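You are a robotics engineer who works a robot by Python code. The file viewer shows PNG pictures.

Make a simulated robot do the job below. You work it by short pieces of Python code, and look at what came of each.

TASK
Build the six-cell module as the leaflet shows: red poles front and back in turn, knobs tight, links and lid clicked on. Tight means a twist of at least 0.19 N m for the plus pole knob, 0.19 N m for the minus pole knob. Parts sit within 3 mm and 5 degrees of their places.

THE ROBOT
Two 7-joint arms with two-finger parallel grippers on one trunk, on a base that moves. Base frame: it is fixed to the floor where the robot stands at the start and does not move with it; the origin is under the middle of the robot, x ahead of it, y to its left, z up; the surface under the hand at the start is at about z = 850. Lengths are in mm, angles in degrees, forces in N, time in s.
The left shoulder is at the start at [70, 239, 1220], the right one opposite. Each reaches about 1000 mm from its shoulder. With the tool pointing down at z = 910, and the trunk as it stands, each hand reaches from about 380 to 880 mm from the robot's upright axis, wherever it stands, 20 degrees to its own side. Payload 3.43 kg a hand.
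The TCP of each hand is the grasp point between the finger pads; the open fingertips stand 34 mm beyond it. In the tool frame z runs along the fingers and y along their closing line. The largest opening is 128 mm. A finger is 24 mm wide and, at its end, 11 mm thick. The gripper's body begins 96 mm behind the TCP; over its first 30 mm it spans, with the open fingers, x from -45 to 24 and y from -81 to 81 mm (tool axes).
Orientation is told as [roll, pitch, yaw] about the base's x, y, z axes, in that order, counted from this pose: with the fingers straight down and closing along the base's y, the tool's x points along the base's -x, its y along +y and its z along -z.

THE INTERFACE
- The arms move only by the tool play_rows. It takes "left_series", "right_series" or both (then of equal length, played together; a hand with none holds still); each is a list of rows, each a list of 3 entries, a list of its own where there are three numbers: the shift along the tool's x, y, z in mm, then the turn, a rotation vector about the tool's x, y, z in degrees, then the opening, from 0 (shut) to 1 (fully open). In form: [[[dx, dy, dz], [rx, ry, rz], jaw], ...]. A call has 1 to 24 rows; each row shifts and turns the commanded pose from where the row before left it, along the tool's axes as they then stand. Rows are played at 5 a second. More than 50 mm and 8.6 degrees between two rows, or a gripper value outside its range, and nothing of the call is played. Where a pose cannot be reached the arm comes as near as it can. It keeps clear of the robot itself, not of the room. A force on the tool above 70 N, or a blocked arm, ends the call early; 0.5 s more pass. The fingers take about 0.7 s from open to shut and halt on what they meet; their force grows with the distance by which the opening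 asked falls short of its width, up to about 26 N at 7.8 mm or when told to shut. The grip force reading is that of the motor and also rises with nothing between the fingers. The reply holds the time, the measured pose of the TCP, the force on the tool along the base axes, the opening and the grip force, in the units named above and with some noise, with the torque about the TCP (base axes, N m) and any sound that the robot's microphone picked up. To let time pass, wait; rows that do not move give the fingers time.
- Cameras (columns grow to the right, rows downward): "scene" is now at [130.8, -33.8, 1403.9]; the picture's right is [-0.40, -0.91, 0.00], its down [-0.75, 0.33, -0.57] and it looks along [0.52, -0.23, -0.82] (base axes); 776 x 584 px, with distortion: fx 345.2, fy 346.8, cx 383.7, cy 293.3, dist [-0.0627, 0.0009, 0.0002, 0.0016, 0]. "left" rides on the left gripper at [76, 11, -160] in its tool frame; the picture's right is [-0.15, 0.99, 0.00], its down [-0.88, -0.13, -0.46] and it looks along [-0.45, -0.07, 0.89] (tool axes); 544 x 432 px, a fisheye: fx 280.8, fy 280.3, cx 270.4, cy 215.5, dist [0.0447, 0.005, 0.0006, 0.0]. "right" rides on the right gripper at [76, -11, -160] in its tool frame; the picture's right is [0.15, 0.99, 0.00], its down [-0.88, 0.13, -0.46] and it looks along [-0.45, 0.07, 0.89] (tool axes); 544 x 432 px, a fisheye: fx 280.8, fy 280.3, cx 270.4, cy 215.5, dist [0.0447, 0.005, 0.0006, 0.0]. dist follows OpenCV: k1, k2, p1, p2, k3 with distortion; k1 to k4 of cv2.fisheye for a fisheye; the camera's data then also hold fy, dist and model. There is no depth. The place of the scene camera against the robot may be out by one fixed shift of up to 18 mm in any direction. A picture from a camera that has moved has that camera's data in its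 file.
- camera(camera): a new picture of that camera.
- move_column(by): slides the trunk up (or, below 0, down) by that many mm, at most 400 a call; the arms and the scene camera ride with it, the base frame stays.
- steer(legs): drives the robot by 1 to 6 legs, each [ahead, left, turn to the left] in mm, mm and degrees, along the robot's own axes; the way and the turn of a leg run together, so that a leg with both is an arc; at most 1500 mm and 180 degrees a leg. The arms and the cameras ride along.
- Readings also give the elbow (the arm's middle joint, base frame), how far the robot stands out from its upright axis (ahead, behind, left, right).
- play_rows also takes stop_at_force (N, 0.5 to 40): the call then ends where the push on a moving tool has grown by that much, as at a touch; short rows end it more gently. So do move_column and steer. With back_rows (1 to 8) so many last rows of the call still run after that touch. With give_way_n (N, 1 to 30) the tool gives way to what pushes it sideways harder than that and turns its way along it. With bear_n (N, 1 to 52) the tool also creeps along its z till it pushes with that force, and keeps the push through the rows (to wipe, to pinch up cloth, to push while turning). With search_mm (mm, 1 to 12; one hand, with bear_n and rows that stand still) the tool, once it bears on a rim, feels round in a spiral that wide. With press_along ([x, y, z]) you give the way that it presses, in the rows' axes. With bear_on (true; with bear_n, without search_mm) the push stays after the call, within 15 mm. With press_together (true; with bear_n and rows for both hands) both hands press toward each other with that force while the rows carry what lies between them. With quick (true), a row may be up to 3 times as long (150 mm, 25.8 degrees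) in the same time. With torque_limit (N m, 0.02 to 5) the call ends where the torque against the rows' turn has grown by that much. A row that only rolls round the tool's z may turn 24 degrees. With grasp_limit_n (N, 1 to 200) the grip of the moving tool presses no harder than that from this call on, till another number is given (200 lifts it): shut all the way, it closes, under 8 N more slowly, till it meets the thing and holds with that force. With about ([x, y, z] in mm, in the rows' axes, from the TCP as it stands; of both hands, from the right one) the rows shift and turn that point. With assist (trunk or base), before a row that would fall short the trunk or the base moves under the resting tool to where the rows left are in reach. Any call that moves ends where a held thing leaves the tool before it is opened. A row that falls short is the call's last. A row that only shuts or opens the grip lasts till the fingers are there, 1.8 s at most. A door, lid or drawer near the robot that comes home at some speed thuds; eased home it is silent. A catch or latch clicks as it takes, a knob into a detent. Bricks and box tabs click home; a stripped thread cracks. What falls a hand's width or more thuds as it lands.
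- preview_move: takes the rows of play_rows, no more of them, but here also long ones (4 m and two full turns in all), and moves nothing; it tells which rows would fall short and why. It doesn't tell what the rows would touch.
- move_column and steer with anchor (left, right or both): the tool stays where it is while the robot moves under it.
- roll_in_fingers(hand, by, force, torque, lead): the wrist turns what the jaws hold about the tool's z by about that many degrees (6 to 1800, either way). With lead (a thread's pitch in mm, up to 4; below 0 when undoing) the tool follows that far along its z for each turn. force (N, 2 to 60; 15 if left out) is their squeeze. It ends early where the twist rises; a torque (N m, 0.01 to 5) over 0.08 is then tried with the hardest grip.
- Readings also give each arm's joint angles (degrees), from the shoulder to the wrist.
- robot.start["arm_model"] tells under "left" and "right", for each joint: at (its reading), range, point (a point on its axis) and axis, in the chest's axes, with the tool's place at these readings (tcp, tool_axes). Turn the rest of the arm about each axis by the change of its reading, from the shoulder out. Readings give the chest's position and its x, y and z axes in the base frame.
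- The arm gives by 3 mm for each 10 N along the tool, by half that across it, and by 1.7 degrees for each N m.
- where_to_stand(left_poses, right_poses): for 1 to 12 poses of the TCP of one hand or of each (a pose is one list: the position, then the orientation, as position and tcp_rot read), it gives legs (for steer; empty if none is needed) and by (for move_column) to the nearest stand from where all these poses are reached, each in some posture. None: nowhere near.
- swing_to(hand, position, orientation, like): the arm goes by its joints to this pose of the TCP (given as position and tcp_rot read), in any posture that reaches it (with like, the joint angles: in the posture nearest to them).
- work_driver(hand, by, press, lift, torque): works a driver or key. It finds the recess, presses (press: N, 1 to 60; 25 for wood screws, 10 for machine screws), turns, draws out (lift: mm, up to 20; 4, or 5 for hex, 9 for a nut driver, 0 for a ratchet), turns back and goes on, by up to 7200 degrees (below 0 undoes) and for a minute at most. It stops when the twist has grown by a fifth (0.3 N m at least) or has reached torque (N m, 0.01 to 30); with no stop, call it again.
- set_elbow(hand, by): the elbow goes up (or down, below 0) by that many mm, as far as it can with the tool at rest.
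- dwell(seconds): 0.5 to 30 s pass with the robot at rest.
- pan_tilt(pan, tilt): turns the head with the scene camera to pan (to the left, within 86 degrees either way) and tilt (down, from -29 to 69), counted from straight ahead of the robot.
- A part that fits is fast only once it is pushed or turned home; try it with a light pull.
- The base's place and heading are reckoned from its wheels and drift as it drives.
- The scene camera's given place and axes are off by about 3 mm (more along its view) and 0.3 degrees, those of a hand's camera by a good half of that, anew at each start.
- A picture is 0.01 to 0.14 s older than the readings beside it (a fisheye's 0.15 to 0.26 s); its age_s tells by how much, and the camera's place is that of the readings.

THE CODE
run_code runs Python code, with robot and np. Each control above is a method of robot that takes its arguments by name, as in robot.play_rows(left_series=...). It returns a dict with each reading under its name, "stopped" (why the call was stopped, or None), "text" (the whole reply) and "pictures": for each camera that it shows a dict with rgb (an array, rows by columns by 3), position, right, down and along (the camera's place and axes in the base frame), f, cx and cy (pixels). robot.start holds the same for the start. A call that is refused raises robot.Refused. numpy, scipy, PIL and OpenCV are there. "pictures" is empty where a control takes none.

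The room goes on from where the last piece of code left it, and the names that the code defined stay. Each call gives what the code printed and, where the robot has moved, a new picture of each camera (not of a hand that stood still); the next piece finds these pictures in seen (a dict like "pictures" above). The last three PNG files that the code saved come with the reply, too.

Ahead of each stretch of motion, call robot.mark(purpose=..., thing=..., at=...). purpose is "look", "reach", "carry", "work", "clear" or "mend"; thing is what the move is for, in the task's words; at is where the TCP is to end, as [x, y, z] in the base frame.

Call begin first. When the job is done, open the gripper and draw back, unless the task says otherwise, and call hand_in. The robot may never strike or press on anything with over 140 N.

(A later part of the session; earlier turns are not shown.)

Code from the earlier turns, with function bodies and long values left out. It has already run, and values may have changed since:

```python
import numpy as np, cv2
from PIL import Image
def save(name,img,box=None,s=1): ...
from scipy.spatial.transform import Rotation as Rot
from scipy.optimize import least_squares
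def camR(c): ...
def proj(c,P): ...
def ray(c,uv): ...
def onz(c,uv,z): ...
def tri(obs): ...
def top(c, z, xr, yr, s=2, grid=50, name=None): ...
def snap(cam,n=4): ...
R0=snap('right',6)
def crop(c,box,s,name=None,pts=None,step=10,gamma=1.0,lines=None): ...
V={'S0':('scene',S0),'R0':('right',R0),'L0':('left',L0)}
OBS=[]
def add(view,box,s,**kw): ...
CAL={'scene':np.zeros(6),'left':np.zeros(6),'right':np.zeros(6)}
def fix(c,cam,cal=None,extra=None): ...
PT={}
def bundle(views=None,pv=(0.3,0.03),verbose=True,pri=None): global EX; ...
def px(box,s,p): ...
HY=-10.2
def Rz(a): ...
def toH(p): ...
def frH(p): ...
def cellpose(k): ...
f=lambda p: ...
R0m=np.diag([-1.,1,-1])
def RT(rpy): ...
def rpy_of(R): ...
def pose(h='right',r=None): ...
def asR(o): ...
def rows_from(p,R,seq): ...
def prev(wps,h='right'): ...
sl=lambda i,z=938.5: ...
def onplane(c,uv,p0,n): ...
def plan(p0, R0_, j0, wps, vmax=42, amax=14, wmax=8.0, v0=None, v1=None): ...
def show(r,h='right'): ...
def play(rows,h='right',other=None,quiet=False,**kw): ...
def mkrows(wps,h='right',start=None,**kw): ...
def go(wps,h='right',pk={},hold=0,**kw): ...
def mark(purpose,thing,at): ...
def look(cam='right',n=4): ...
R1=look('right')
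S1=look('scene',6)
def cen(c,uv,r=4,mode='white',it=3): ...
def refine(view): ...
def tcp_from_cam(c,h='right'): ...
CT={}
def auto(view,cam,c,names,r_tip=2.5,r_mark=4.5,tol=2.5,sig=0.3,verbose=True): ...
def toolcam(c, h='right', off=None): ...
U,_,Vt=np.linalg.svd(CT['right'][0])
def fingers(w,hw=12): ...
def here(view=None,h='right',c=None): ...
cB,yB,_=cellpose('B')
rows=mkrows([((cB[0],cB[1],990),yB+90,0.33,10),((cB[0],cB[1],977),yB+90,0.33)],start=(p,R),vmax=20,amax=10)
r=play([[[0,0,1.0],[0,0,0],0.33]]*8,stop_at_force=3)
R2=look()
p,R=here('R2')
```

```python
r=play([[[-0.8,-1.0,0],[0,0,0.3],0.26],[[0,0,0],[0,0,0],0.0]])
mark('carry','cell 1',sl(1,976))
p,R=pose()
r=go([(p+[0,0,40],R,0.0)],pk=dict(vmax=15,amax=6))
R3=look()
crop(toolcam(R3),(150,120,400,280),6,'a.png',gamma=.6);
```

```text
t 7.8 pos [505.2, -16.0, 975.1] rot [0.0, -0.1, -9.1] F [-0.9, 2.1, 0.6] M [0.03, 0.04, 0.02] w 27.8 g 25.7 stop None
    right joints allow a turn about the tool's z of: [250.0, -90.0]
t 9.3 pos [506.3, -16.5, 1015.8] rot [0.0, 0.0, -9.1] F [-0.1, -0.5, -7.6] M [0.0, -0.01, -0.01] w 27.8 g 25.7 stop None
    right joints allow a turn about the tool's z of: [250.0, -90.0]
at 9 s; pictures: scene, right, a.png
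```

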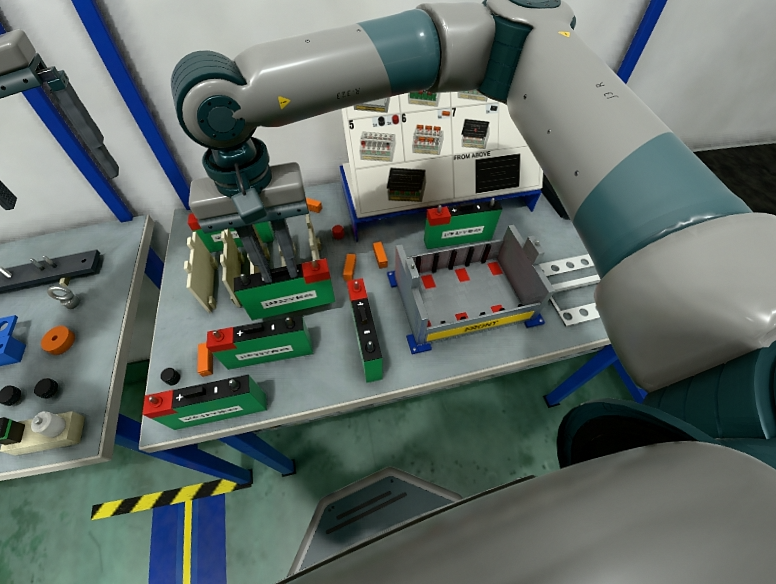

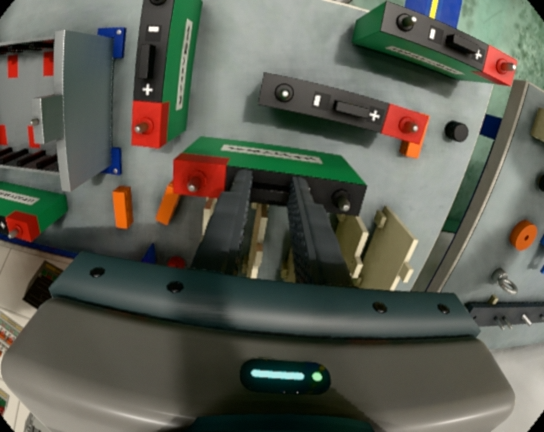

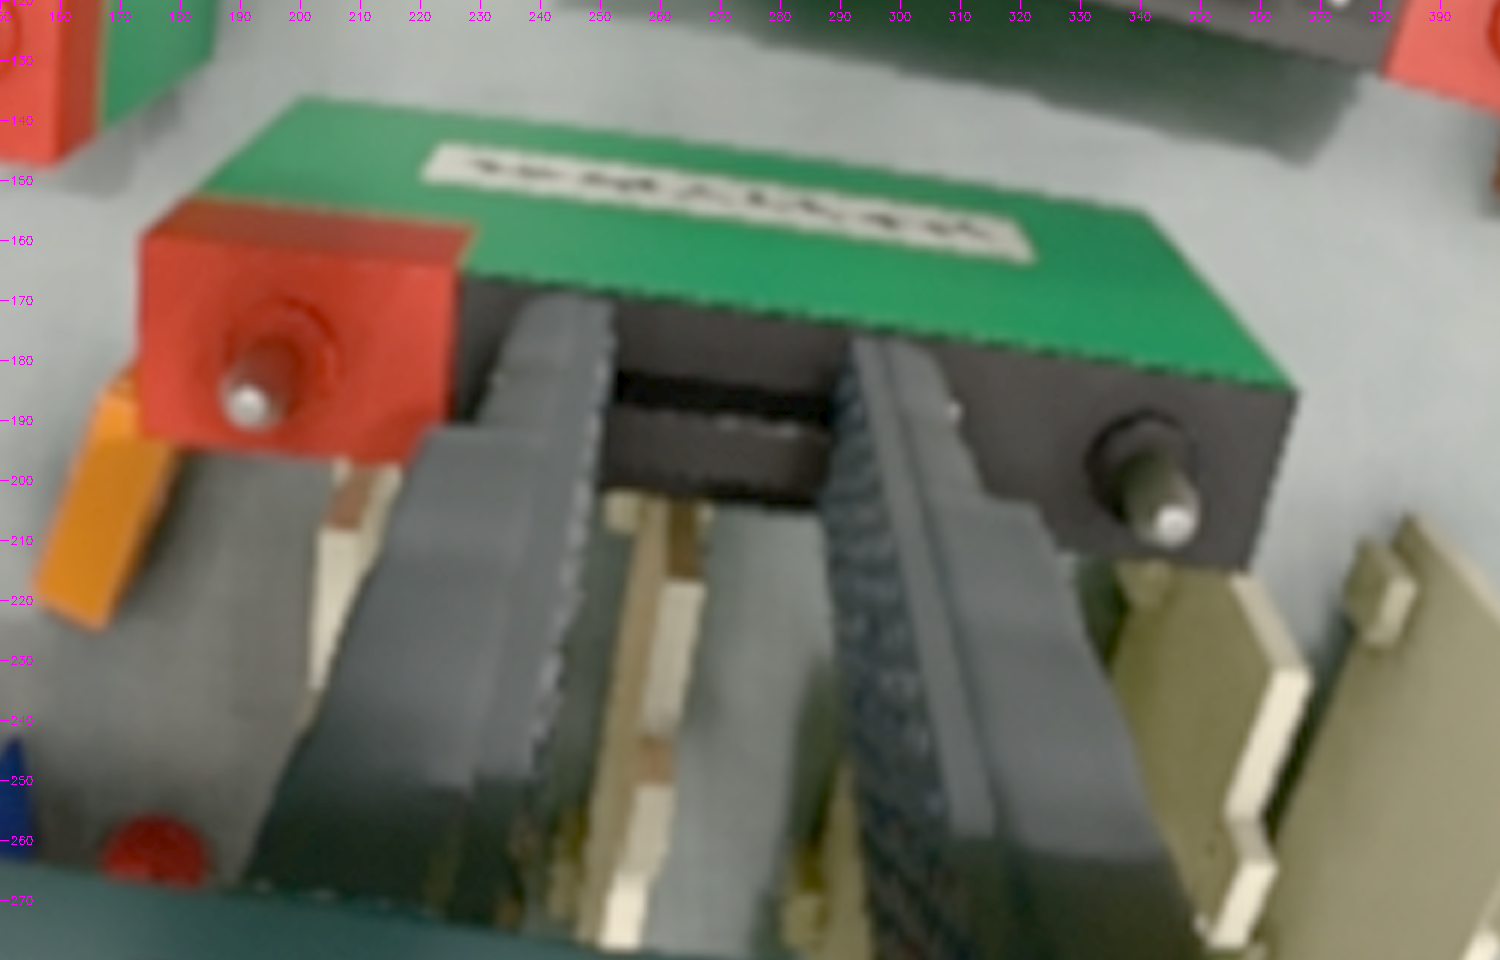

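```python
auto('R3','right',R3,['Em','Ep','Ept','Cmt','Cm','Cp','Cpt','Dmt','Dm','sFL','sBL'],r_tip=4,r_mark=7,tol=5,verbose=False)
HC=(PT['pL']+PT['pR'])/2; HC[2]=0
p,R=pose(); t=sl(1,1112); print(t)
r=go([([p[0],p[1],1125],R,0,70),([t[0],t[1],1125],HY-90,0,15),(t,HY-90,0)],pk=dict(vmax=36,amax=8,wmax=7.5))
R4=look(); S4=look('scene')
crop(R4,(90,0,450,290),4.2,'a.png',gamma=.7,step=20,pts=proj(fix(R4,'right'),np.array([PT[k] for k in PT if k[0] in 'hpsF'])));
```

```text
[ 434.30433245 -236.09626077 1112.        ]
t 14.6 pos [432.6, -236.9, 1110.4] rot [0.5, 0.1, -100.4] F [0.3, -0.3, -7.4] M [0.0, 0.01, -0.02] w 27.8 g 25.9 stop None
    right joints allow a turn about the tool's z of: [180.0, -180.0]
at 15 s; pictures: scene, right, a.png
```

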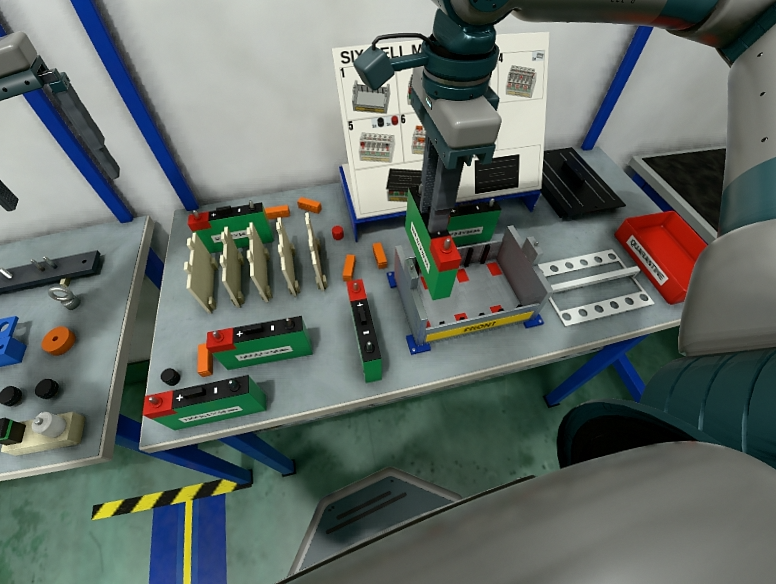

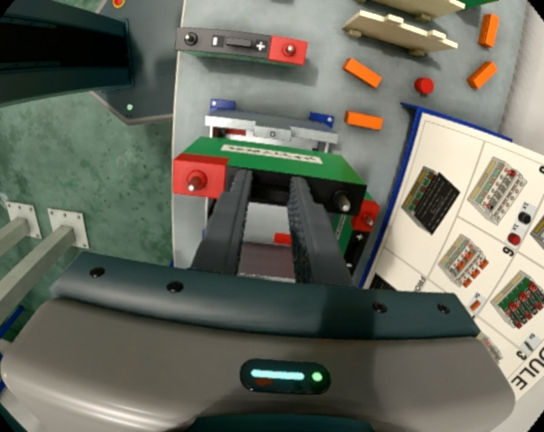

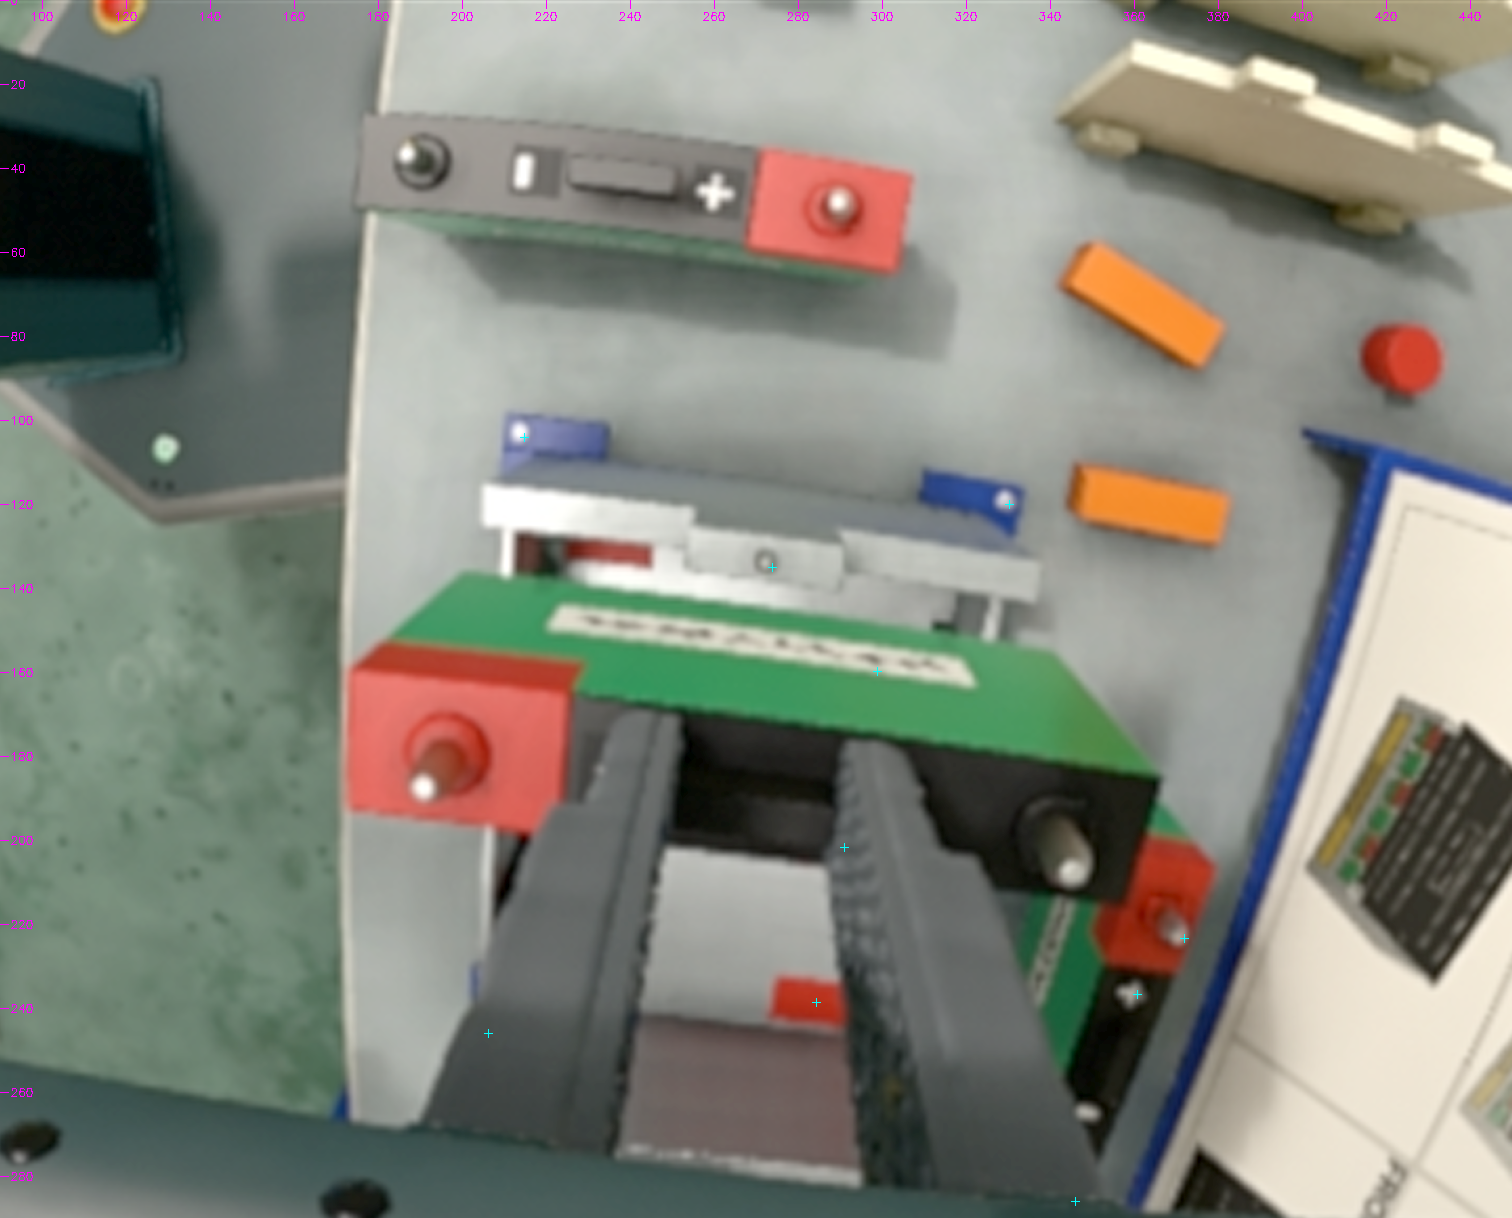

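```python
def box(R,o,lo,hi): 
    lo=np.array(lo,float);hi=np.array(hi,float); a=np.minimum(lo,hi);b=np.maximum(lo,hi); return (R,np.asarray(o,float)+R@((a+b)/2),(b-a)/2)
_E=[]
for ax in range(3):
    o=[i for i in range(3) if i!=ax]
    for s1 in (-1,1):
        for s2 in (-1,1):
            a=np.zeros(3);a[o[0]]=s1;a[o[1]]=s2;b=a.copy();a[ax]=-1;b[ax]=1;_E.append((a,b))
_E=np.array(_E)
def edges(bs): return np.concatenate([(_E*h)@R.T+c for R,c,h in bs])
def hidden(cp,P,bs,grow=-0.25):
    hid=np.zeros(len(P),bool)
    for R,c,h in bs:
        o=(cp-c)@R; d=(P-c)@R-o; d=np.where(np.abs(d)<1e-9,1e-9,d); hh=np.maximum(h+grow,0.01)
        t1=(-hh-o)/d;t2=(hh-o)/d; tn=np.minimum(t1,t2).max(1); tf=np.maximum(t1,t2).min(1)
        hid|=(tn<tf)&(tf>0)&(tn<1)
    return hid
def handboxes(p,R,w):
    bs=[box(R,p,(-45,-100,-150),(24,100,-96))]
    for s in (-1,1): bs+=[box(R,p,(-12,s*w/2,-4),(12,s*(w/2+11),34)),box(R,p,(-13,s*w/2,-96),(13,s*(w/2+18),-3))]
    return bs
def assoc(c,E,bs,occ,rng,thr=7,step=3.0):
    img=c['rgb'].astype(np.float32); cp=np.array(c['position'],float); ei=[];ts=[]
    L=np.linalg.norm(proj(c,E[:,0])-proj(c,E[:,1]),axis=1)
    for i,l in enumerate(L):
        if not 5<l<700: continue
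        n=max(1,int((l-4)/step)); t=(2+(np.arange(n)+.5)*(l-4)/n)/l; ei+=[i]*n; ts+=list(t)
    ei=np.array(ei);ts=np.array(ts)[:,None]; P=E[ei,0]*(1-ts)+E[ei,1]*ts
    ok=~hidden(cp,P,bs)&~hidden(cp,P,occ,2.0); ei,ts,P=ei[ok],ts[ok],P[ok]
    u=proj(c,P); T=proj(c,P+(E[ei,1]-E[ei,0])*1e-3)-u; T/=np.linalg.norm(T,axis=1)[:,None]; N=np.c_[-T[:,1],T[:,0]]
    o=np.arange(-rng-1.5,rng+1.51,.25); pr=0
    for k in (-1,0,1):
        X=(u+T*k)[:,None,:]+N[:,None,:]*o[None,:,None]; pr=pr+cv2.remap(img,X[...,0].astype(np.float32),X[...,1].astype(np.float32),cv2.INTER_CUBIC)/3
    g=np.linalg.norm(pr[:,4:]-pr[:,:-4],axis=2)/np.sqrt(3); oo=o[2:-2]
    pk=(g[:,1:-1]>=g[:,2:])&(g[:,1:-1]>g[:,:-2]); sc=np.where(pk&(np.abs(oo[1:-1])<=rng),np.sqrt(g[:,1:-1])*np.exp(-.5*(oo[1:-1]/rng)**2),0); j=sc.argmax(1)+1; I=np.arange(len(j))
    gm=g[I,j]; W=np.clip(g-0.7*gm[:,None],0,None)*(np.abs(oo[None]-oo[j][:,None])<=1.01); off=(W*oo).sum(1)/np.maximum(W.sum(1),1e-9)
    H_,W_=img.shape[:2]; ok=(sc.max(1)>0)&(gm>thr)&(u[:,0]>4)&(u[:,0]<W_-5)&(u[:,1]>4)&(u[:,1]<H_-5)
    return ei[ok],ts[ok],(u+N*off[:,None])[ok],N[ok],np.clip(gm[ok]/25,0.3,1)
def efit(model,x0,sig,rngs=(3,2,1.3,1.0),xp=None,thr=7,verbose=True):
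    # model(x) -> list of dict(c=camera, bs=boxes, occ=occluders, pts=(P,uv,sigma), sel=edge filter)
    x=np.array(x0,float); xp=x.copy() if xp is None else np.array(xp,float); sig=np.array(sig,float)
    getE=lambda m:m['E'] if 'E' in m else edges(m['bs'])
    for rng in rngs:
        A=[assoc(m['c'],getE(m),m['bs'],m.get('occ',[]),rng,thr) if m['bs'] else None for m in model(x)]
        def res(x):
            r=[]
            for m,a in zip(model(x),A):
                if a is not None:
                    E=getE(m); ei,ts,uv,N,w=a; r.append(((proj(m['c'],E[ei,0]*(1-ts)+E[ei,1]*ts)-uv)*N).sum(1)*w/0.6)
                if 'pts' in m and len(m['pts'][0]): P,uv,s=m['pts']; r.append(((proj(m['c'],P)-uv)/s).ravel())
            return np.concatenate(r)
        def rob(x):
            r=res(x); return np.r_[np.sign(r)*np.sqrt(np.log1p(r*r)),(x-xp)/sig]
        s=least_squares(rob,x,x_scale=np.minimum(sig,1),max_nfev=15); x=s.x
    sd=np.sqrt(np.diag(np.linalg.inv(s.jac.T@s.jac)))
    if verbose: r=res(x); print('n',len(r),'mad px',(np.median(np.abs(r))*.6).round(2),'x',x.round(2),'sd',sd.round(2))
    return x
def draw(m,bx,s,name,gamma=.7):
    c=m['c']; im=crop(c,bx,s,gamma=gamma,step=20); E=m['E'] if 'E' in m else edges(m['bs']); t=np.linspace(0,1,40)[:,None,None]
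    P=(E[:,0]*(1-t)+E[:,1]*t).reshape(-1,3); cp=np.array(c['position']); P=P[~hidden(cp,P,m['bs'])&~hidden(cp,P,m.get('occ',[]),0)]
    for u in (proj(c,P)-bx[:2])*s: cv2.circle(im,(int(round(u[0])),int(round(u[1]))),1,(0,255,255),-1)
    if 'pts' in m and len(m['pts'][0]):
        for u in (proj(c,m['pts'][0])-bx[:2])*s: cv2.drawMarker(im,(int(round(u[0])),int(round(u[1]))),(255,0,255),cv2.MARKER_CROSS,9,1)
    if name: Image.fromarray(im).save(name)
    return im
def vcam(v): return fix(V[v][1],V[v][0],None,EX[v])
auto('R4','right',R4,['Em','Ep','Ept','Emt','sFL','sBL','Fpt','Fp'],r_tip=3,r_mark=6,tol=4)
add('R4',(90,0),4.2,pL=(766,562,.4))
auto('S4','scene',S4,['Cpt','Cp','Cm','Cmt','Dpt','Dm','Dmt','Ept','Ep','Em','Emt','sFL','sFR','sBL'],verbose=False)
bundle(pv=(1.0,0.12),verbose=False); print(CAL); print({k:v.round(2) for k,v in EX.items()})
def cellbox(R,o,d): return [box(R,o,(-d[0]/2,-d[1]/2,-d[2]),(d[0]/2,d[1]/2,0))]
def mod(x):
    out=[]
    cells=[cellbox(Rz(x[4*i+3]),x[4*i:4*i+3],x[12:15]) for i in range(3)]
    for v in ('S0','R0','R1','R2','R3','R4','L0'):
        occ=[] if v[0]!='R' else handboxes(*here(v),{'R0':128,'R1':46,'R2':42}.get(v,28))
        out.append(dict(c=vcam(v),bs=sum(cells,[]),occ=occ+(cellbox(Rz(yB),cB,(150,29,90)) if v not in('R3','R4') else [])))
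    return out
x0=np.concatenate([np.r_[cellpose(k)[0],cellpose(k)[1]] for k in 'CDE']+[[148,27,89]]); print(x0.round(2))
xc=efit(mod,x0,[2,2,2,1]*3+[2,1,3])
draw(mod(xc)[2],(110,0,544,170),3.5,'a.png');
```

```text
Em [-1.58 -1.42] ; Ep [-1.54 -1.13] ; Ept [-1.06 -1.56] ; Emt [-1.16 -1.24] ; sFL [-1.06 -1.26] ; sBL [-1.29 -1.19] ; Fpt [-1.23 -0.52] ; Fp [-1.66 -0.35] ; 
{'scene': array([-2.16241955, -8.00719262,  2.13805837,  0.29158443,  0.11712651, -0.12522319]), 'left': array([ 0.77710106, -0.69168749, -0.23613365, -0.03430095, -0.03495468,  0.02384126]), 'right': array([ 0.47829587,  0.2718714 , -0.00336589,  0.11708817, -0.06305353, -0.06909183])}
{'L0': array([ 0.62, -0.28, -0.06, -0.02, -0.05, -0.02]), 'L1': array([-0.33,  0.04,  0.02,  0.  ,  0.03,  0.03]), 'R0': array([ 0.17, -0.29, -0.13, -0.12,  0.  , -0.01]), 'R1': array([ 0.  , -0.04, -0.31,  0.02,  0.02, -0.03]), 'R2': array([-0.92,  0.95,  0.08,  0.15,  0.03,  0.03]), 'R3': array([ 0.65, -0.55,  0.17, -0.03, -0.04, -0.09]), 'R4': array([ 0.21,  0.09,  0.19,  0.04, -0.05,  0.07]), 'S0': array([-0.09, -0.  ,  0.21,  0.03,  0.  , -0.03]), 'S1': array([-0.  , -0.22, -0.04,  0.03,  0.  , -0.01]), 'S4': array([ 0.07,  0.13, -0.14, -0.02,  0.01,  0.01])}
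[ 449.37   48.8   938.5    78.24  382.9   147.86  938.5    79.8   405.19 -114.35  938.5   -10.86  148.     27.     89.  ]
n 2306 mad px 0.18 x [ 449.59   48.7   938.68   78.1   383.07  148.22  939.22   79.73  405.34 -114.33  938.77  -10.99  148.56   26.98   87.92] sd [0.04 0.09 0.17 0.04 0.04 0.11 0.13 0.04 0.1  0.06 0.11 0.05 0.13 0.04 0.2 ]
at 15 s; pictures: a.png
```

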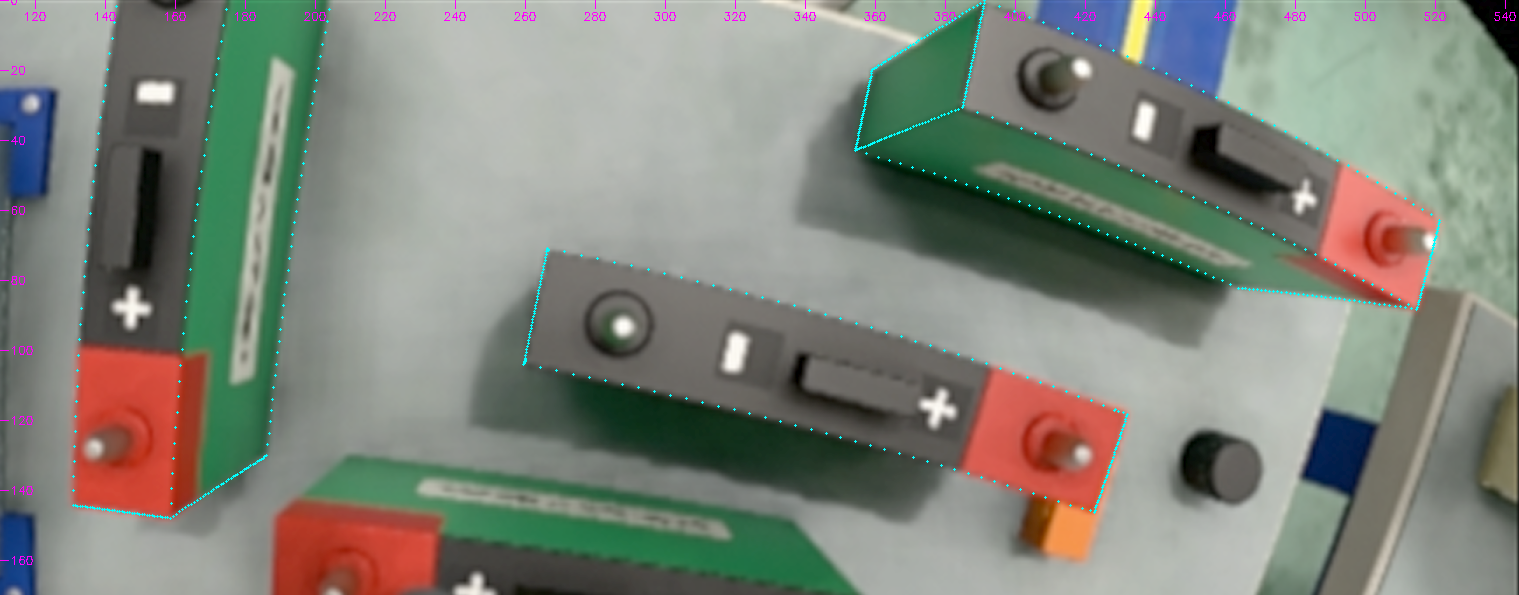

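```python
CD=(148.4,27,88)
def housing(x):
    # x: cx,cy,yaw, u_out, w_in, w_out, z_wall, z_tower, u_tower, u_in, z_low, u_rib, rib half, z_floor
    R=Rz(x[2]);o=np.array([x[0],x[1],0]); uo,wi,wo,zw,zt,ut,ui,zl,ur,rh,zf=x[3:14]; bs=[]
    for s in (-1,1):
        bs+=[box(R,o,(-uo,s*wi,zf),(uo,s*wo,zw)),box(R,o,(-ut,s*wi,zw),(ut,s*wo,zt)),box(R,o,(s*ui,-wi,zf),(s*uo,wi,zl))]
        for k in range(-2,3): bs.append(box(R,o,(s*ur,36*k-rh,zf),(s*ui,36*k+rh,zl)))
    return bs
def pert(c,e): return fix(c,'x',{'x':np.array(e)})
def vpts(v,names=None):
    o=[o for o in OBS if o[0]==v and o[1] in PT and (names is None or o[1] in names)]
    return (np.array([PT[a[1]] for a in o]),np.array([a[2] for a in o]),0.3)
vs=['S0','S1','R0','R1','R2','R3','R4','L0']
Ecell=cellbox(Rz(xc[11]),xc[8:11],CD); Fcell=cellbox(Rz(cellpose('F')[1]),cellpose('F')[0],CD)
def mod(x):
    out=[]
    for i,v in enumerate(vs):
        occ=Ecell+Fcell
        if v[0]=='R':
            p,R=here(v); occ=occ+handboxes(p,R,{'R0':128,'R1':46,'R2':42}.get(v,28))
            if v in('R3','R4'): occ=occ+[box(R,p,(-14,-75,34),(14,75,123))]
        out.append(dict(c=pert(vcam(v),x[14+6*i:20+6*i]),bs=housing(x),occ=occ,pts=vpts(v)))
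    return out
HC=(PT['pL']+PT['pR'])/2; HC[2]=0; print(HC)
x0=np.r_[HC[0],HC[1],-10.2,78.5,105,116.5,942,972,20,75.5,906,68,3,851,np.zeros(6*len(vs))]
xh=efit(mod,x0,[2,2,.5,1,1,1,2,2,1,1,3,2,1,2]+[.5,.5,.5,.06,.06,.06]*len(vs),rngs=(2.5,1.5,1,1))
M=mod(xh); draw(M[2],(150,25,350,225),6,'a.png'); draw(M[6],(190,90,380,280),7,'b.png'); draw(M[0],(380,210,570,365),7,'c.png');
```

```text
[ 418.31830922 -323.51213947    0.        ]
n 2674 mad px 0.15 x [ 418.22 -323.28  -10.35   78.9   104.34  116.44  942.44  973.12   19.86   75.01  905.37   68.51    3.76  850.95   -0.1     0.02   -0.24   -0.03   -0.02
    0.03   -0.11    0.05   -0.14   -0.02   -0.01    0.01   -0.12   -0.16    0.3     0.02   -0.02   -0.01   -0.11   -0.04    0.06   -0.     -0.02   -0.03
   -0.14    0.02    0.09   -0.03   -0.03   -0.03   -0.11   -0.04    0.11   -0.01   -0.02   -0.02    0.05    0.13    0.16   -0.02   -0.     -0.01    0.13
    0.07   -0.06   -0.      0.02   -0.01] sd [0.09 0.12 0.03 0.07 0.08 0.08 0.15 0.16 0.11 0.06 0.21 0.11 0.14 0.26 0.33 0.34 0.21 0.03 0.03 0.02 0.35 0.35 0.24 0.03 0.03 0.03 0.29 0.32 0.22 0.04 0.03
 0.03 0.19 0.18 0.14 0.04 0.03 0.02 0.17 0.15 0.13 0.04 0.04 0.02 0.21 0.19 0.15 0.04 0.04 0.03 0.29 0.29 0.28 0.04 0.04 0.04 0.32 0.35 0.34 0.04 0.04 0.04]
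at 15 s; pictures: a.png, b.png, c.png
```

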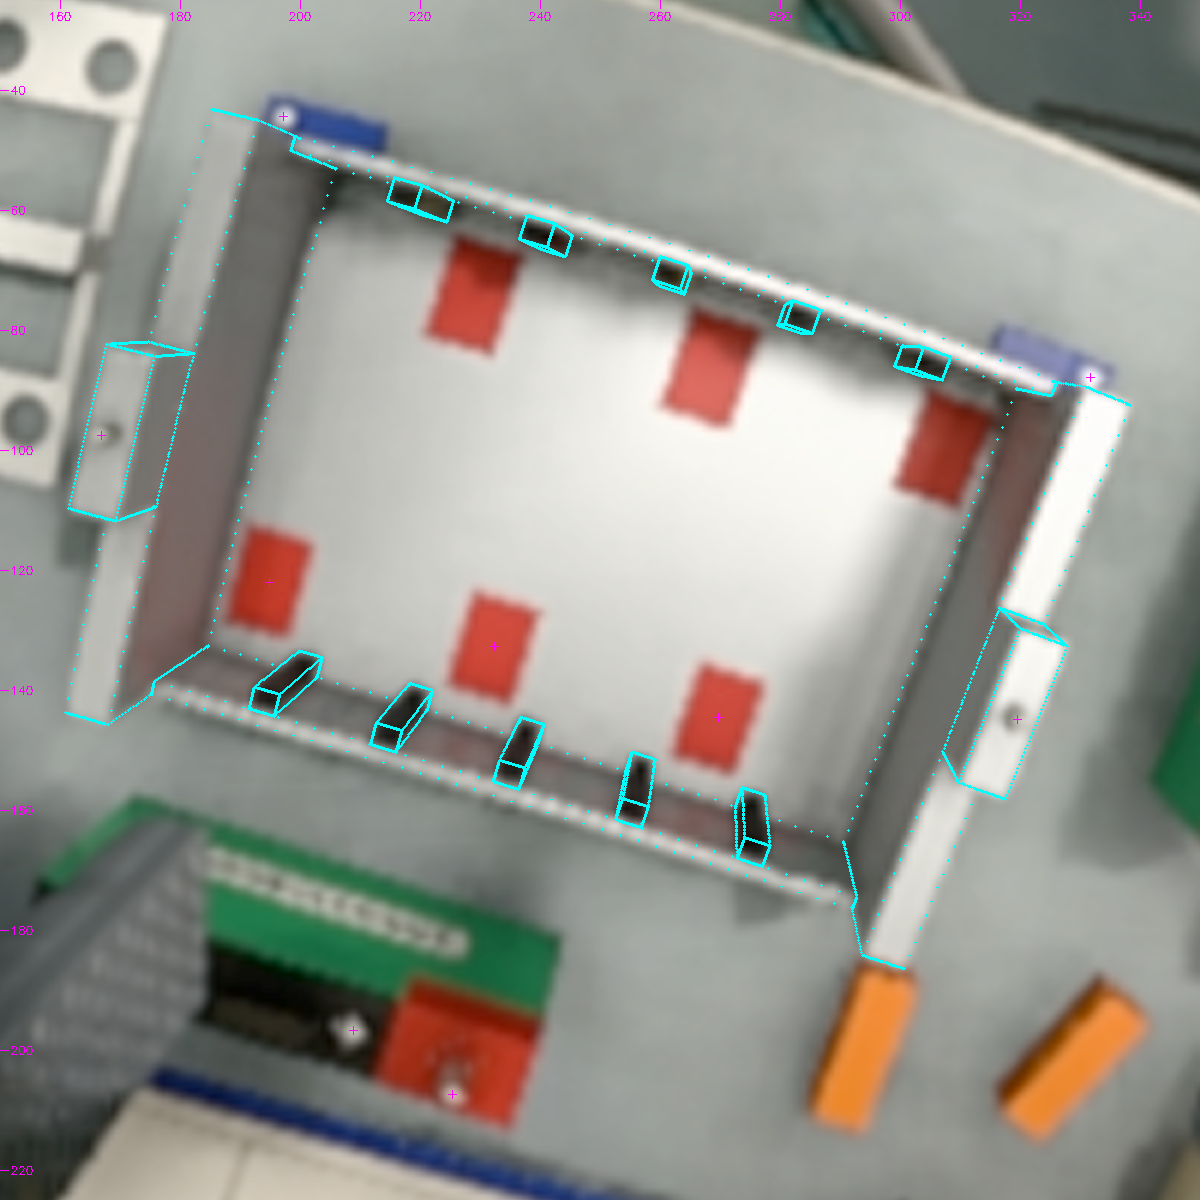

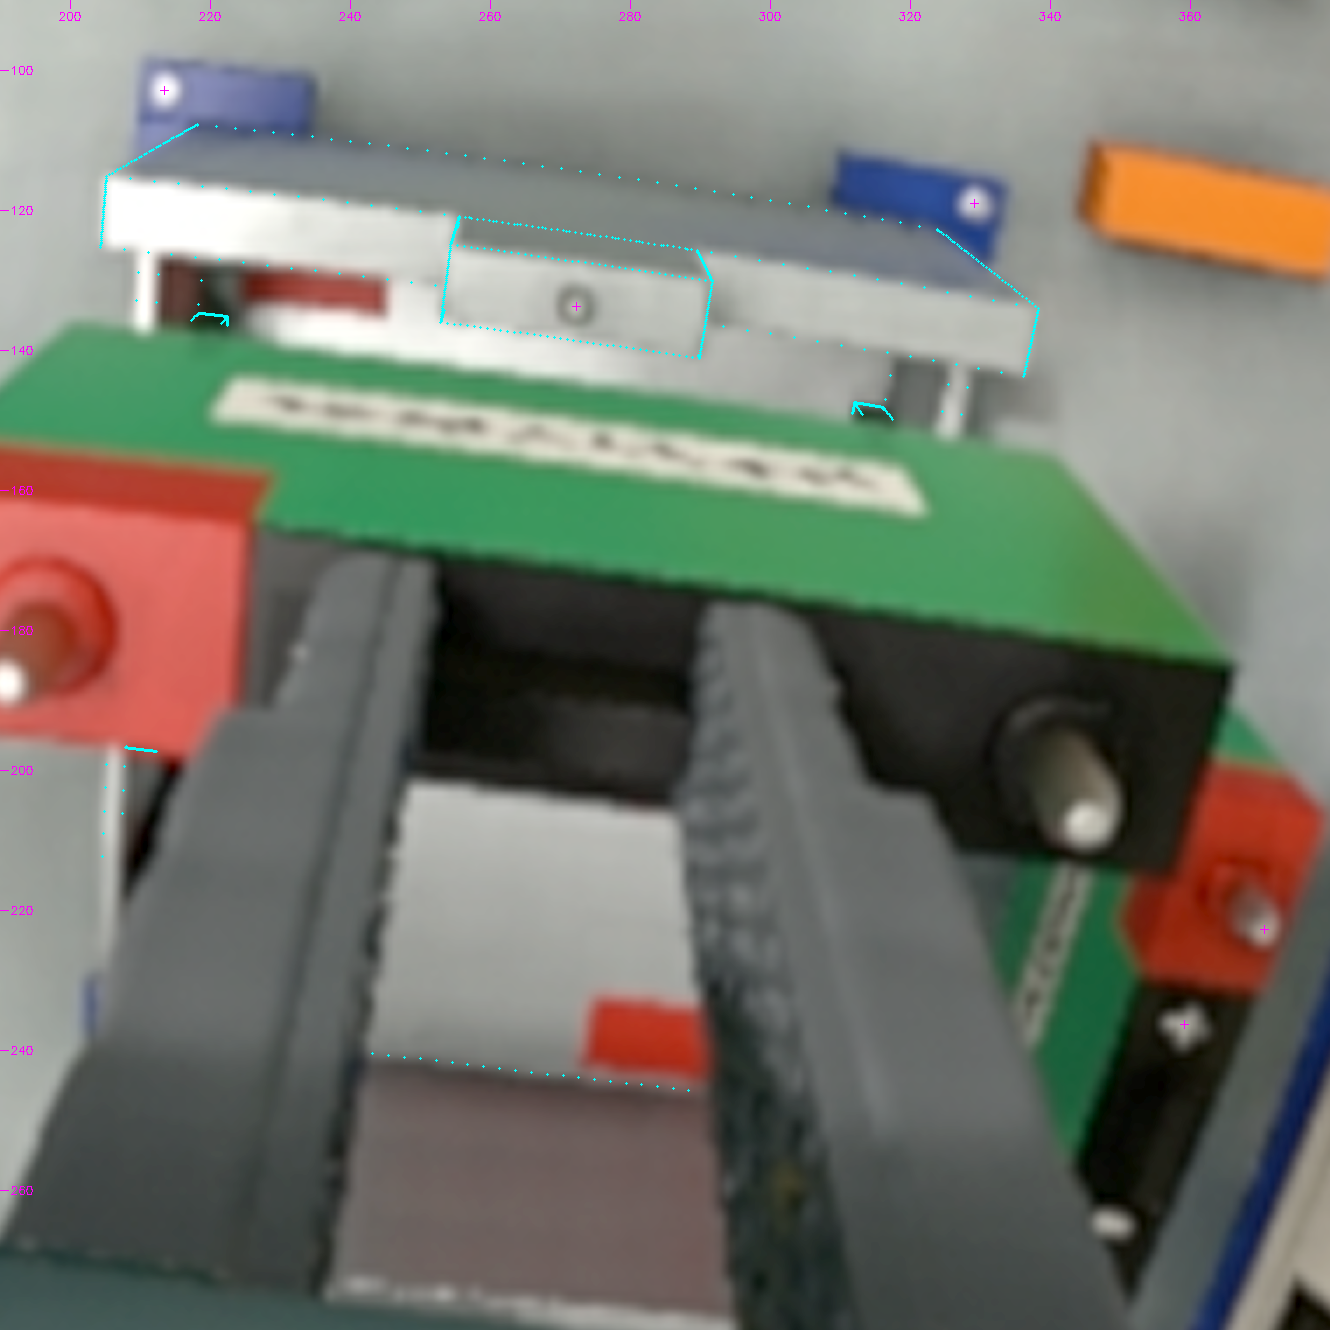

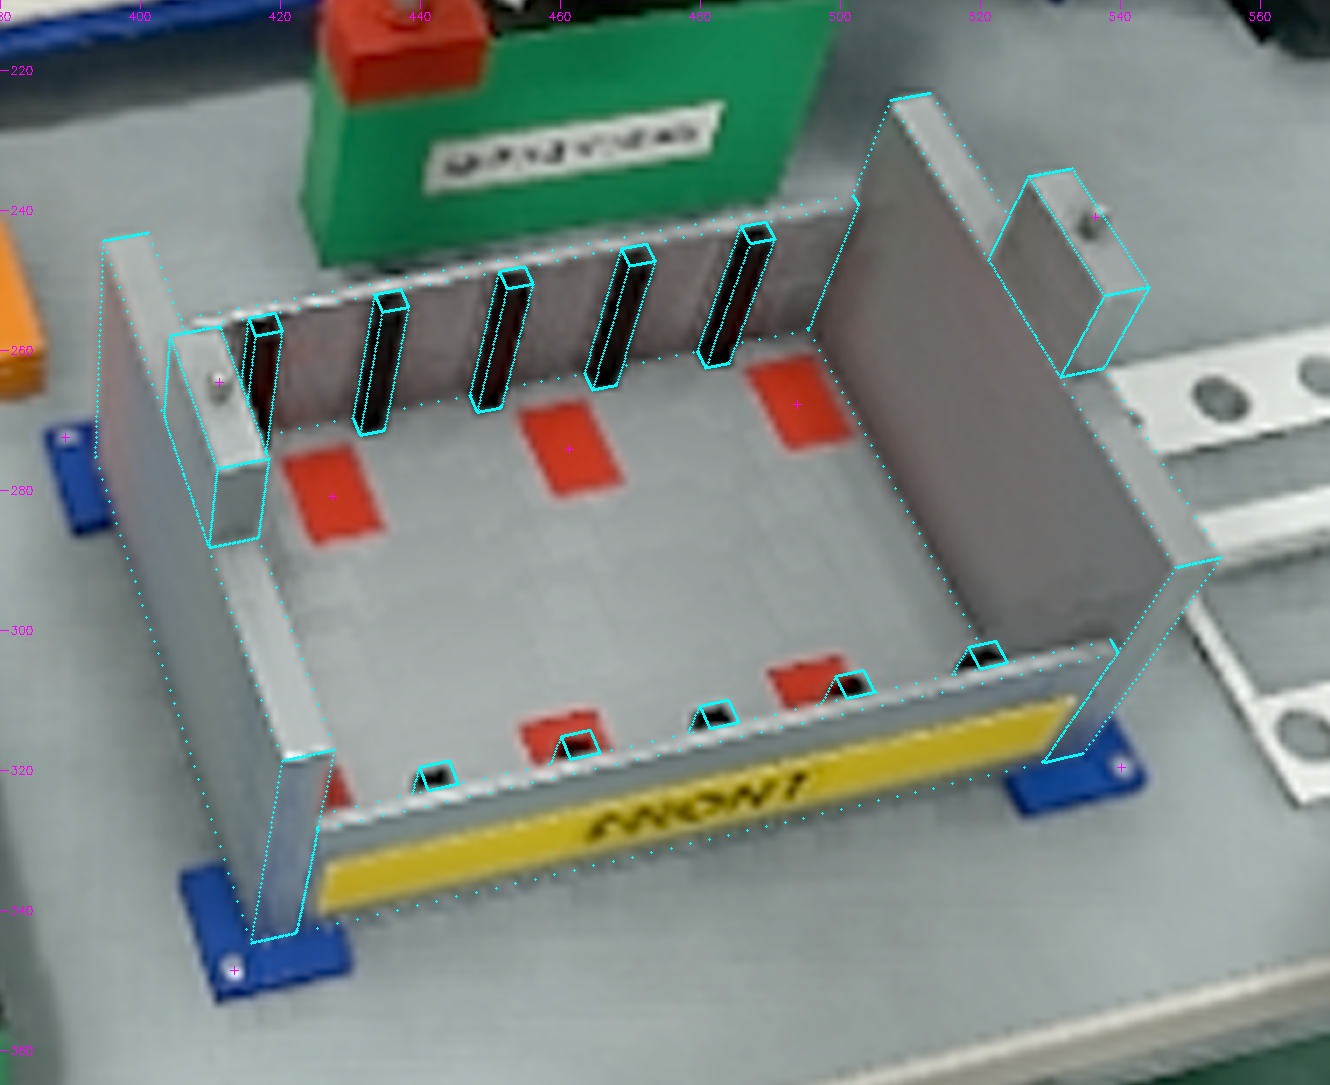

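```python
XH=xh[:14].copy(); HC=np.array([XH[0],XH[1],0]); HY=XH[2]; HB=housing(XH)
LM={k:v.copy() for k,v in PT.items()}
for k in LM:
    if k[0] in 'hps': print(k,toH(LM[k]).round(1),end='; ')
PLACED=[]  # boxes of parts already in the housing
OTHERS={k:cellbox(Rz(xc[4*i+3]),xc[4*i:4*i+3],CD) for i,k in enumerate('CDE')}; OTHERS['F']=Fcell; OTHERS['A']=cellbox(Rz(cellpose('A')[1]),cellpose('A')[0],CD)
def rv(v): return Rot.from_rotvec(np.radians(v)).as_matrix()
def incell(c,x0,yaw,w,rngs=(3,2,1.2,1),sig=(2,2,1,.7,.7,1),occ=[],verbose=True):
    # held cell in the tool frame; yaw 90: lengthwise grip, 0: side grip
    ct=toolcam(c); base=R0m@Rz(yaw); hb=handboxes(np.zeros(3),np.eye(3),w)+occ
    def tips(x): return np.array([[55,0,16.4],[-55,0,16.4]])@(rv(x[3:6])@base).T+x[:3]
    uv=np.array([cen(c,cen(c,u,6),3.5) for u in proj(ct,tips(np.array(x0,float)))])
    vis=~hidden(np.array(ct['position']),tips(np.array(x0,float)),hb,1)
    m=lambda x:[dict(c=ct,bs=cellbox(rv(x[3:6])@base,x[:3],CD),occ=hb,pts=(tips(x)[vis],uv[vis],0.2))]
    x=efit(m,x0,sig,rngs,verbose=verbose); return x,m(x)[0]
def locate(c,w,held=[],marks=(),extra=[],rngs=(4,2.5,1.5,1),x0=np.zeros(6),verbose=True,rt=3,rm=6):
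    # camera pose against the housing and the landmarks; held: boxes in the tool frame
    cf=fix(c,'right'); p,R=tcp_from_cam(c); occ=handboxes(p,R,w)+[(R@a,p+R@b,h) for a,b,h in held]+sum(OTHERS.values(),[])
    bs=HB+PLACED+extra; names=[];uv=[]
    for k in marks:
        u0=proj(pert(cf,x0),LM[k])
        if not(8<u0[0]<536 and 8<u0[1]<424) or hidden(cf['position'],LM[k][None]+[0,0,2],occ+bs,0.5)[0]: continue
        tip=k.endswith('t') or k[0] in 's'
        u=cen(c,u0,11,'red') if k[0]=='h' else cen(c,cen(c,u0,5),rt) if tip else cen(c,u0,rm)
        if np.abs(u-u0).max()<5: names.append(k);uv.append(u)
    P=np.array([LM[k] for k in names]).reshape(-1,3); uv=np.array(uv).reshape(-1,2)
    m=lambda x:[dict(c=pert(cf,x),bs=bs,occ=occ,pts=(P,uv,0.25))]
    x=efit(m,x0,[1.2,1.2,1.2,.12,.12,.12],rngs,xp=np.zeros(6),verbose=verbose)
    if verbose and len(names): print(dict(zip(names,(proj(pert(cf,x),P)-uv).round(1).tolist())))
    return tcp_from_cam(pert(c,x))+(m(x)[0],)
def cellreport(p,R,x,yaw):
    Rc=R@rv(x[3:6])@R0m@Rz(yaw); o=p+R@x[:3]; RH=Rz(HY).T@Rc
    print('top',toH(o).round(2),'bottom',toH(o-Rc[:,2]*88).round(2),'rpy in housing',Rot.from_matrix(RH).as_euler('xyz',degrees=True).round(2)); return o,Rc
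print()
xi,m=incell(R3,[-1,0,35,0,0,0],90,27.8); xi,m=incell(R4,[-1,0,35,0,0,0],90,27.8); draw(m,(150,120,400,240),6,'a.png')
heldb=lambda x,yaw:cellbox(rv(x[3:6])@R0m@Rz(yaw),x[:3],CD)
p,R,m=locate(R4,27.8,heldb(xi,90),['sFL','sBL','Ept','Emt','Ep','Em','Fpt','Fp']); print(p,rpy_of(R))
o,Rc=cellreport(p,R,xi,90)
```

```text
h2 [ 49.9  54.  850.3]; h4 [ 49.7 -18.  850.5]; h6 [ 50.7 -90.5 849. ]; pL [ -0.1 110.6 978.3]; pR [   0.4 -111.   977.5]; sBL [ 84.7 123.9 855.2]; sFL [-86.3 123.2 853.6]; sFR [ -86.2 -123.3  852.8]; 
n 164 mad px 0.13 x [-0.96  0.56 35.67 -0.01 -0.09 -0.43] sd [0.12 0.12 0.27 0.21 0.08 0.08]
n 166 mad px 0.14 x [-0.86  0.24 35.06 -0.01 -0.06 -0.5 ] sd [0.11 0.11 0.26 0.2  0.08 0.09]
n 158 mad px 0.21 x [ 0.42  0.61  0.36 -0.03 -0.03  0.06] sd [0.54 0.44 0.3  0.07 0.08 0.06]
{'sFL': [-0.2, 0.2], 'sBL': [0.1, 0.1], 'Ept': [-0.5, 0.0], 'Emt': [-0.2, -0.1], 'Ep': [0.0, -0.2], 'Em': [0.0, 0.0], 'Fpt': [-0.0, -0.1], 'Fp': [0.1, -0.1]}
[ 432.87838414 -236.6644975  1109.95689949] [   0.36403138    0.28187232 -100.52091159]
top [  -0.69   87.15 1074.9 ] bottom [ -0.11  87.49 986.9 ] rpy in housing [ 0.22 -0.38  0.33]
at 15 s; pictures: a.png
```

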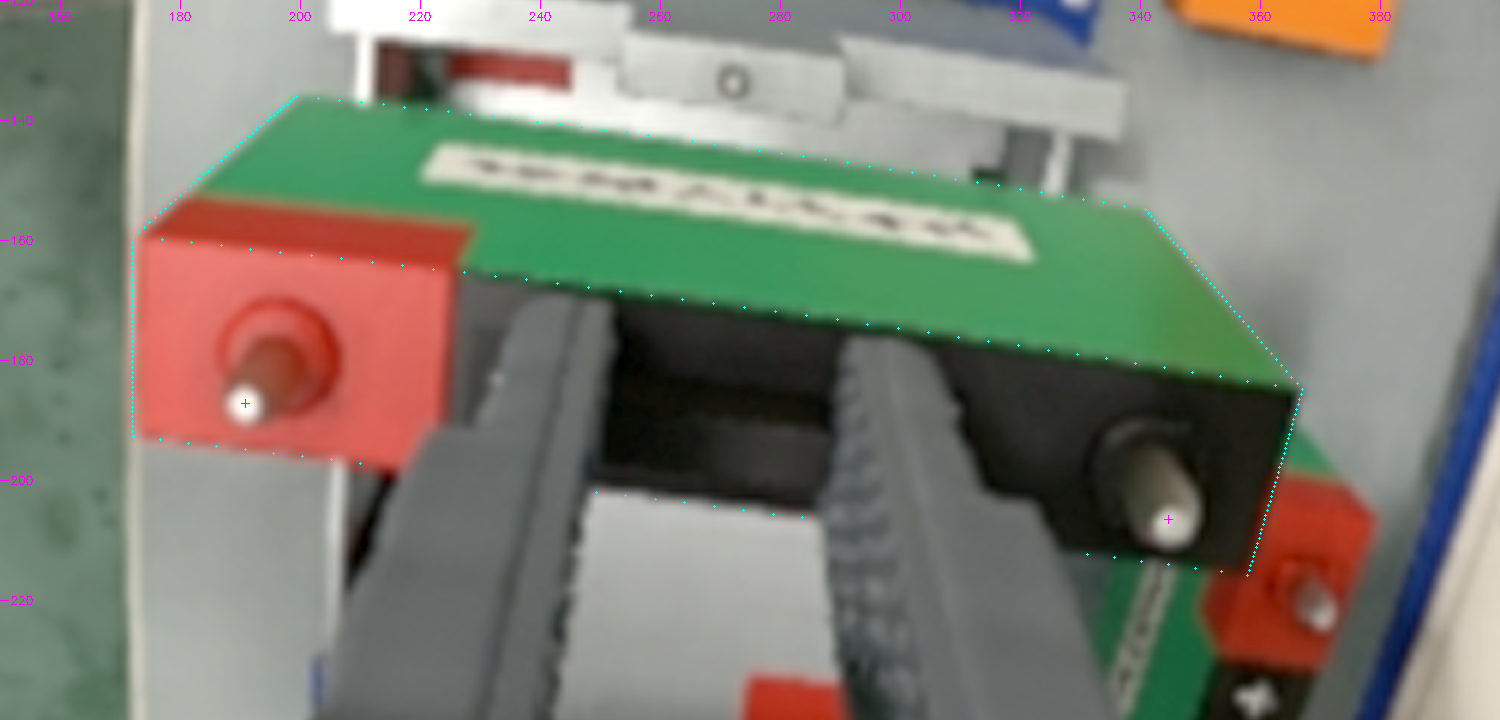

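```python
def tcp_for(x,yaw,u,w,ztop):
    Rt=Rz(HY)@(rv(x[3:6])@R0m@Rz(yaw)).T; return frH([u,w,ztop])-Rt@x[:3],Rt
xi=np.array([-0.9,0.35,35.2,0,-0.07,-0.47])
q,Q=tcp_for(xi,90,0,88.8,912+88); print(q,rpy_of(Q))
r=play(mkrows([(q,Q,0)],start=(p,R),vmax=18,amax=7))
R5=look(); p,R,m=locate(R5,27.8,heldb(xi,90),['sFL','sBL','Ept','Emt','Ep','Em','Fpt','Fp']); print(p,rpy_of(R))
x2,m2=incell(R5,xi,90,27.8,occ=[(R.T@a,R.T@(b-p),h) for a,b,h in HB])
o,Rc=cellreport(p,R,xi,90); draw(m,(130,60,420,260),5,'a.png');
```

```text
[ 433.99436622 -235.01794113 1035.20107503] [  -0.00028711    0.06999921 -100.82163528]
t 16.4 pos [435.1, -233.9, 1036.2] rot [-0.1, 0.0, -100.5] F [-0.3, -0.6, -7.9] M [-0.01, -0.01, 0.01] w 27.8 g 25.9 stop None
    right joints allow a turn about the tool's z of: [170.0, -170.0]
n 151 mad px 0.21 x [ 0.14 -0.42 -0.34 -0.    0.01  0.01] sd [0.4  0.34 0.25 0.07 0.07 0.05]
{'sFL': [-0.2, 0.1], 'sBL': [0.3, 0.3], 'Ept': [-0.5, -0.1], 'Emt': [-0.3, -0.2], 'Ep': [0.3, -0.0], 'Em': [-0.2, -0.0], 'Fpt': [0.0, -0.2], 'Fp': [-0.1, -0.2]}
[ 434.25030334 -233.82762262 1034.42948594] [  -0.18026292   -0.11294007 -100.51481082]
n 112 mad px 0.12 x [-0.99  0.41 35.44 -0.1  -0.42 -0.56] sd [0.11 0.15 0.26 0.3  0.35 0.12]
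top [ -0.07  89.91 999.23] bottom [ -0.35  89.63 911.23] rpy in housing [-0.18  0.18  0.31]
at 16 s; pictures: scene, right, a.png
```

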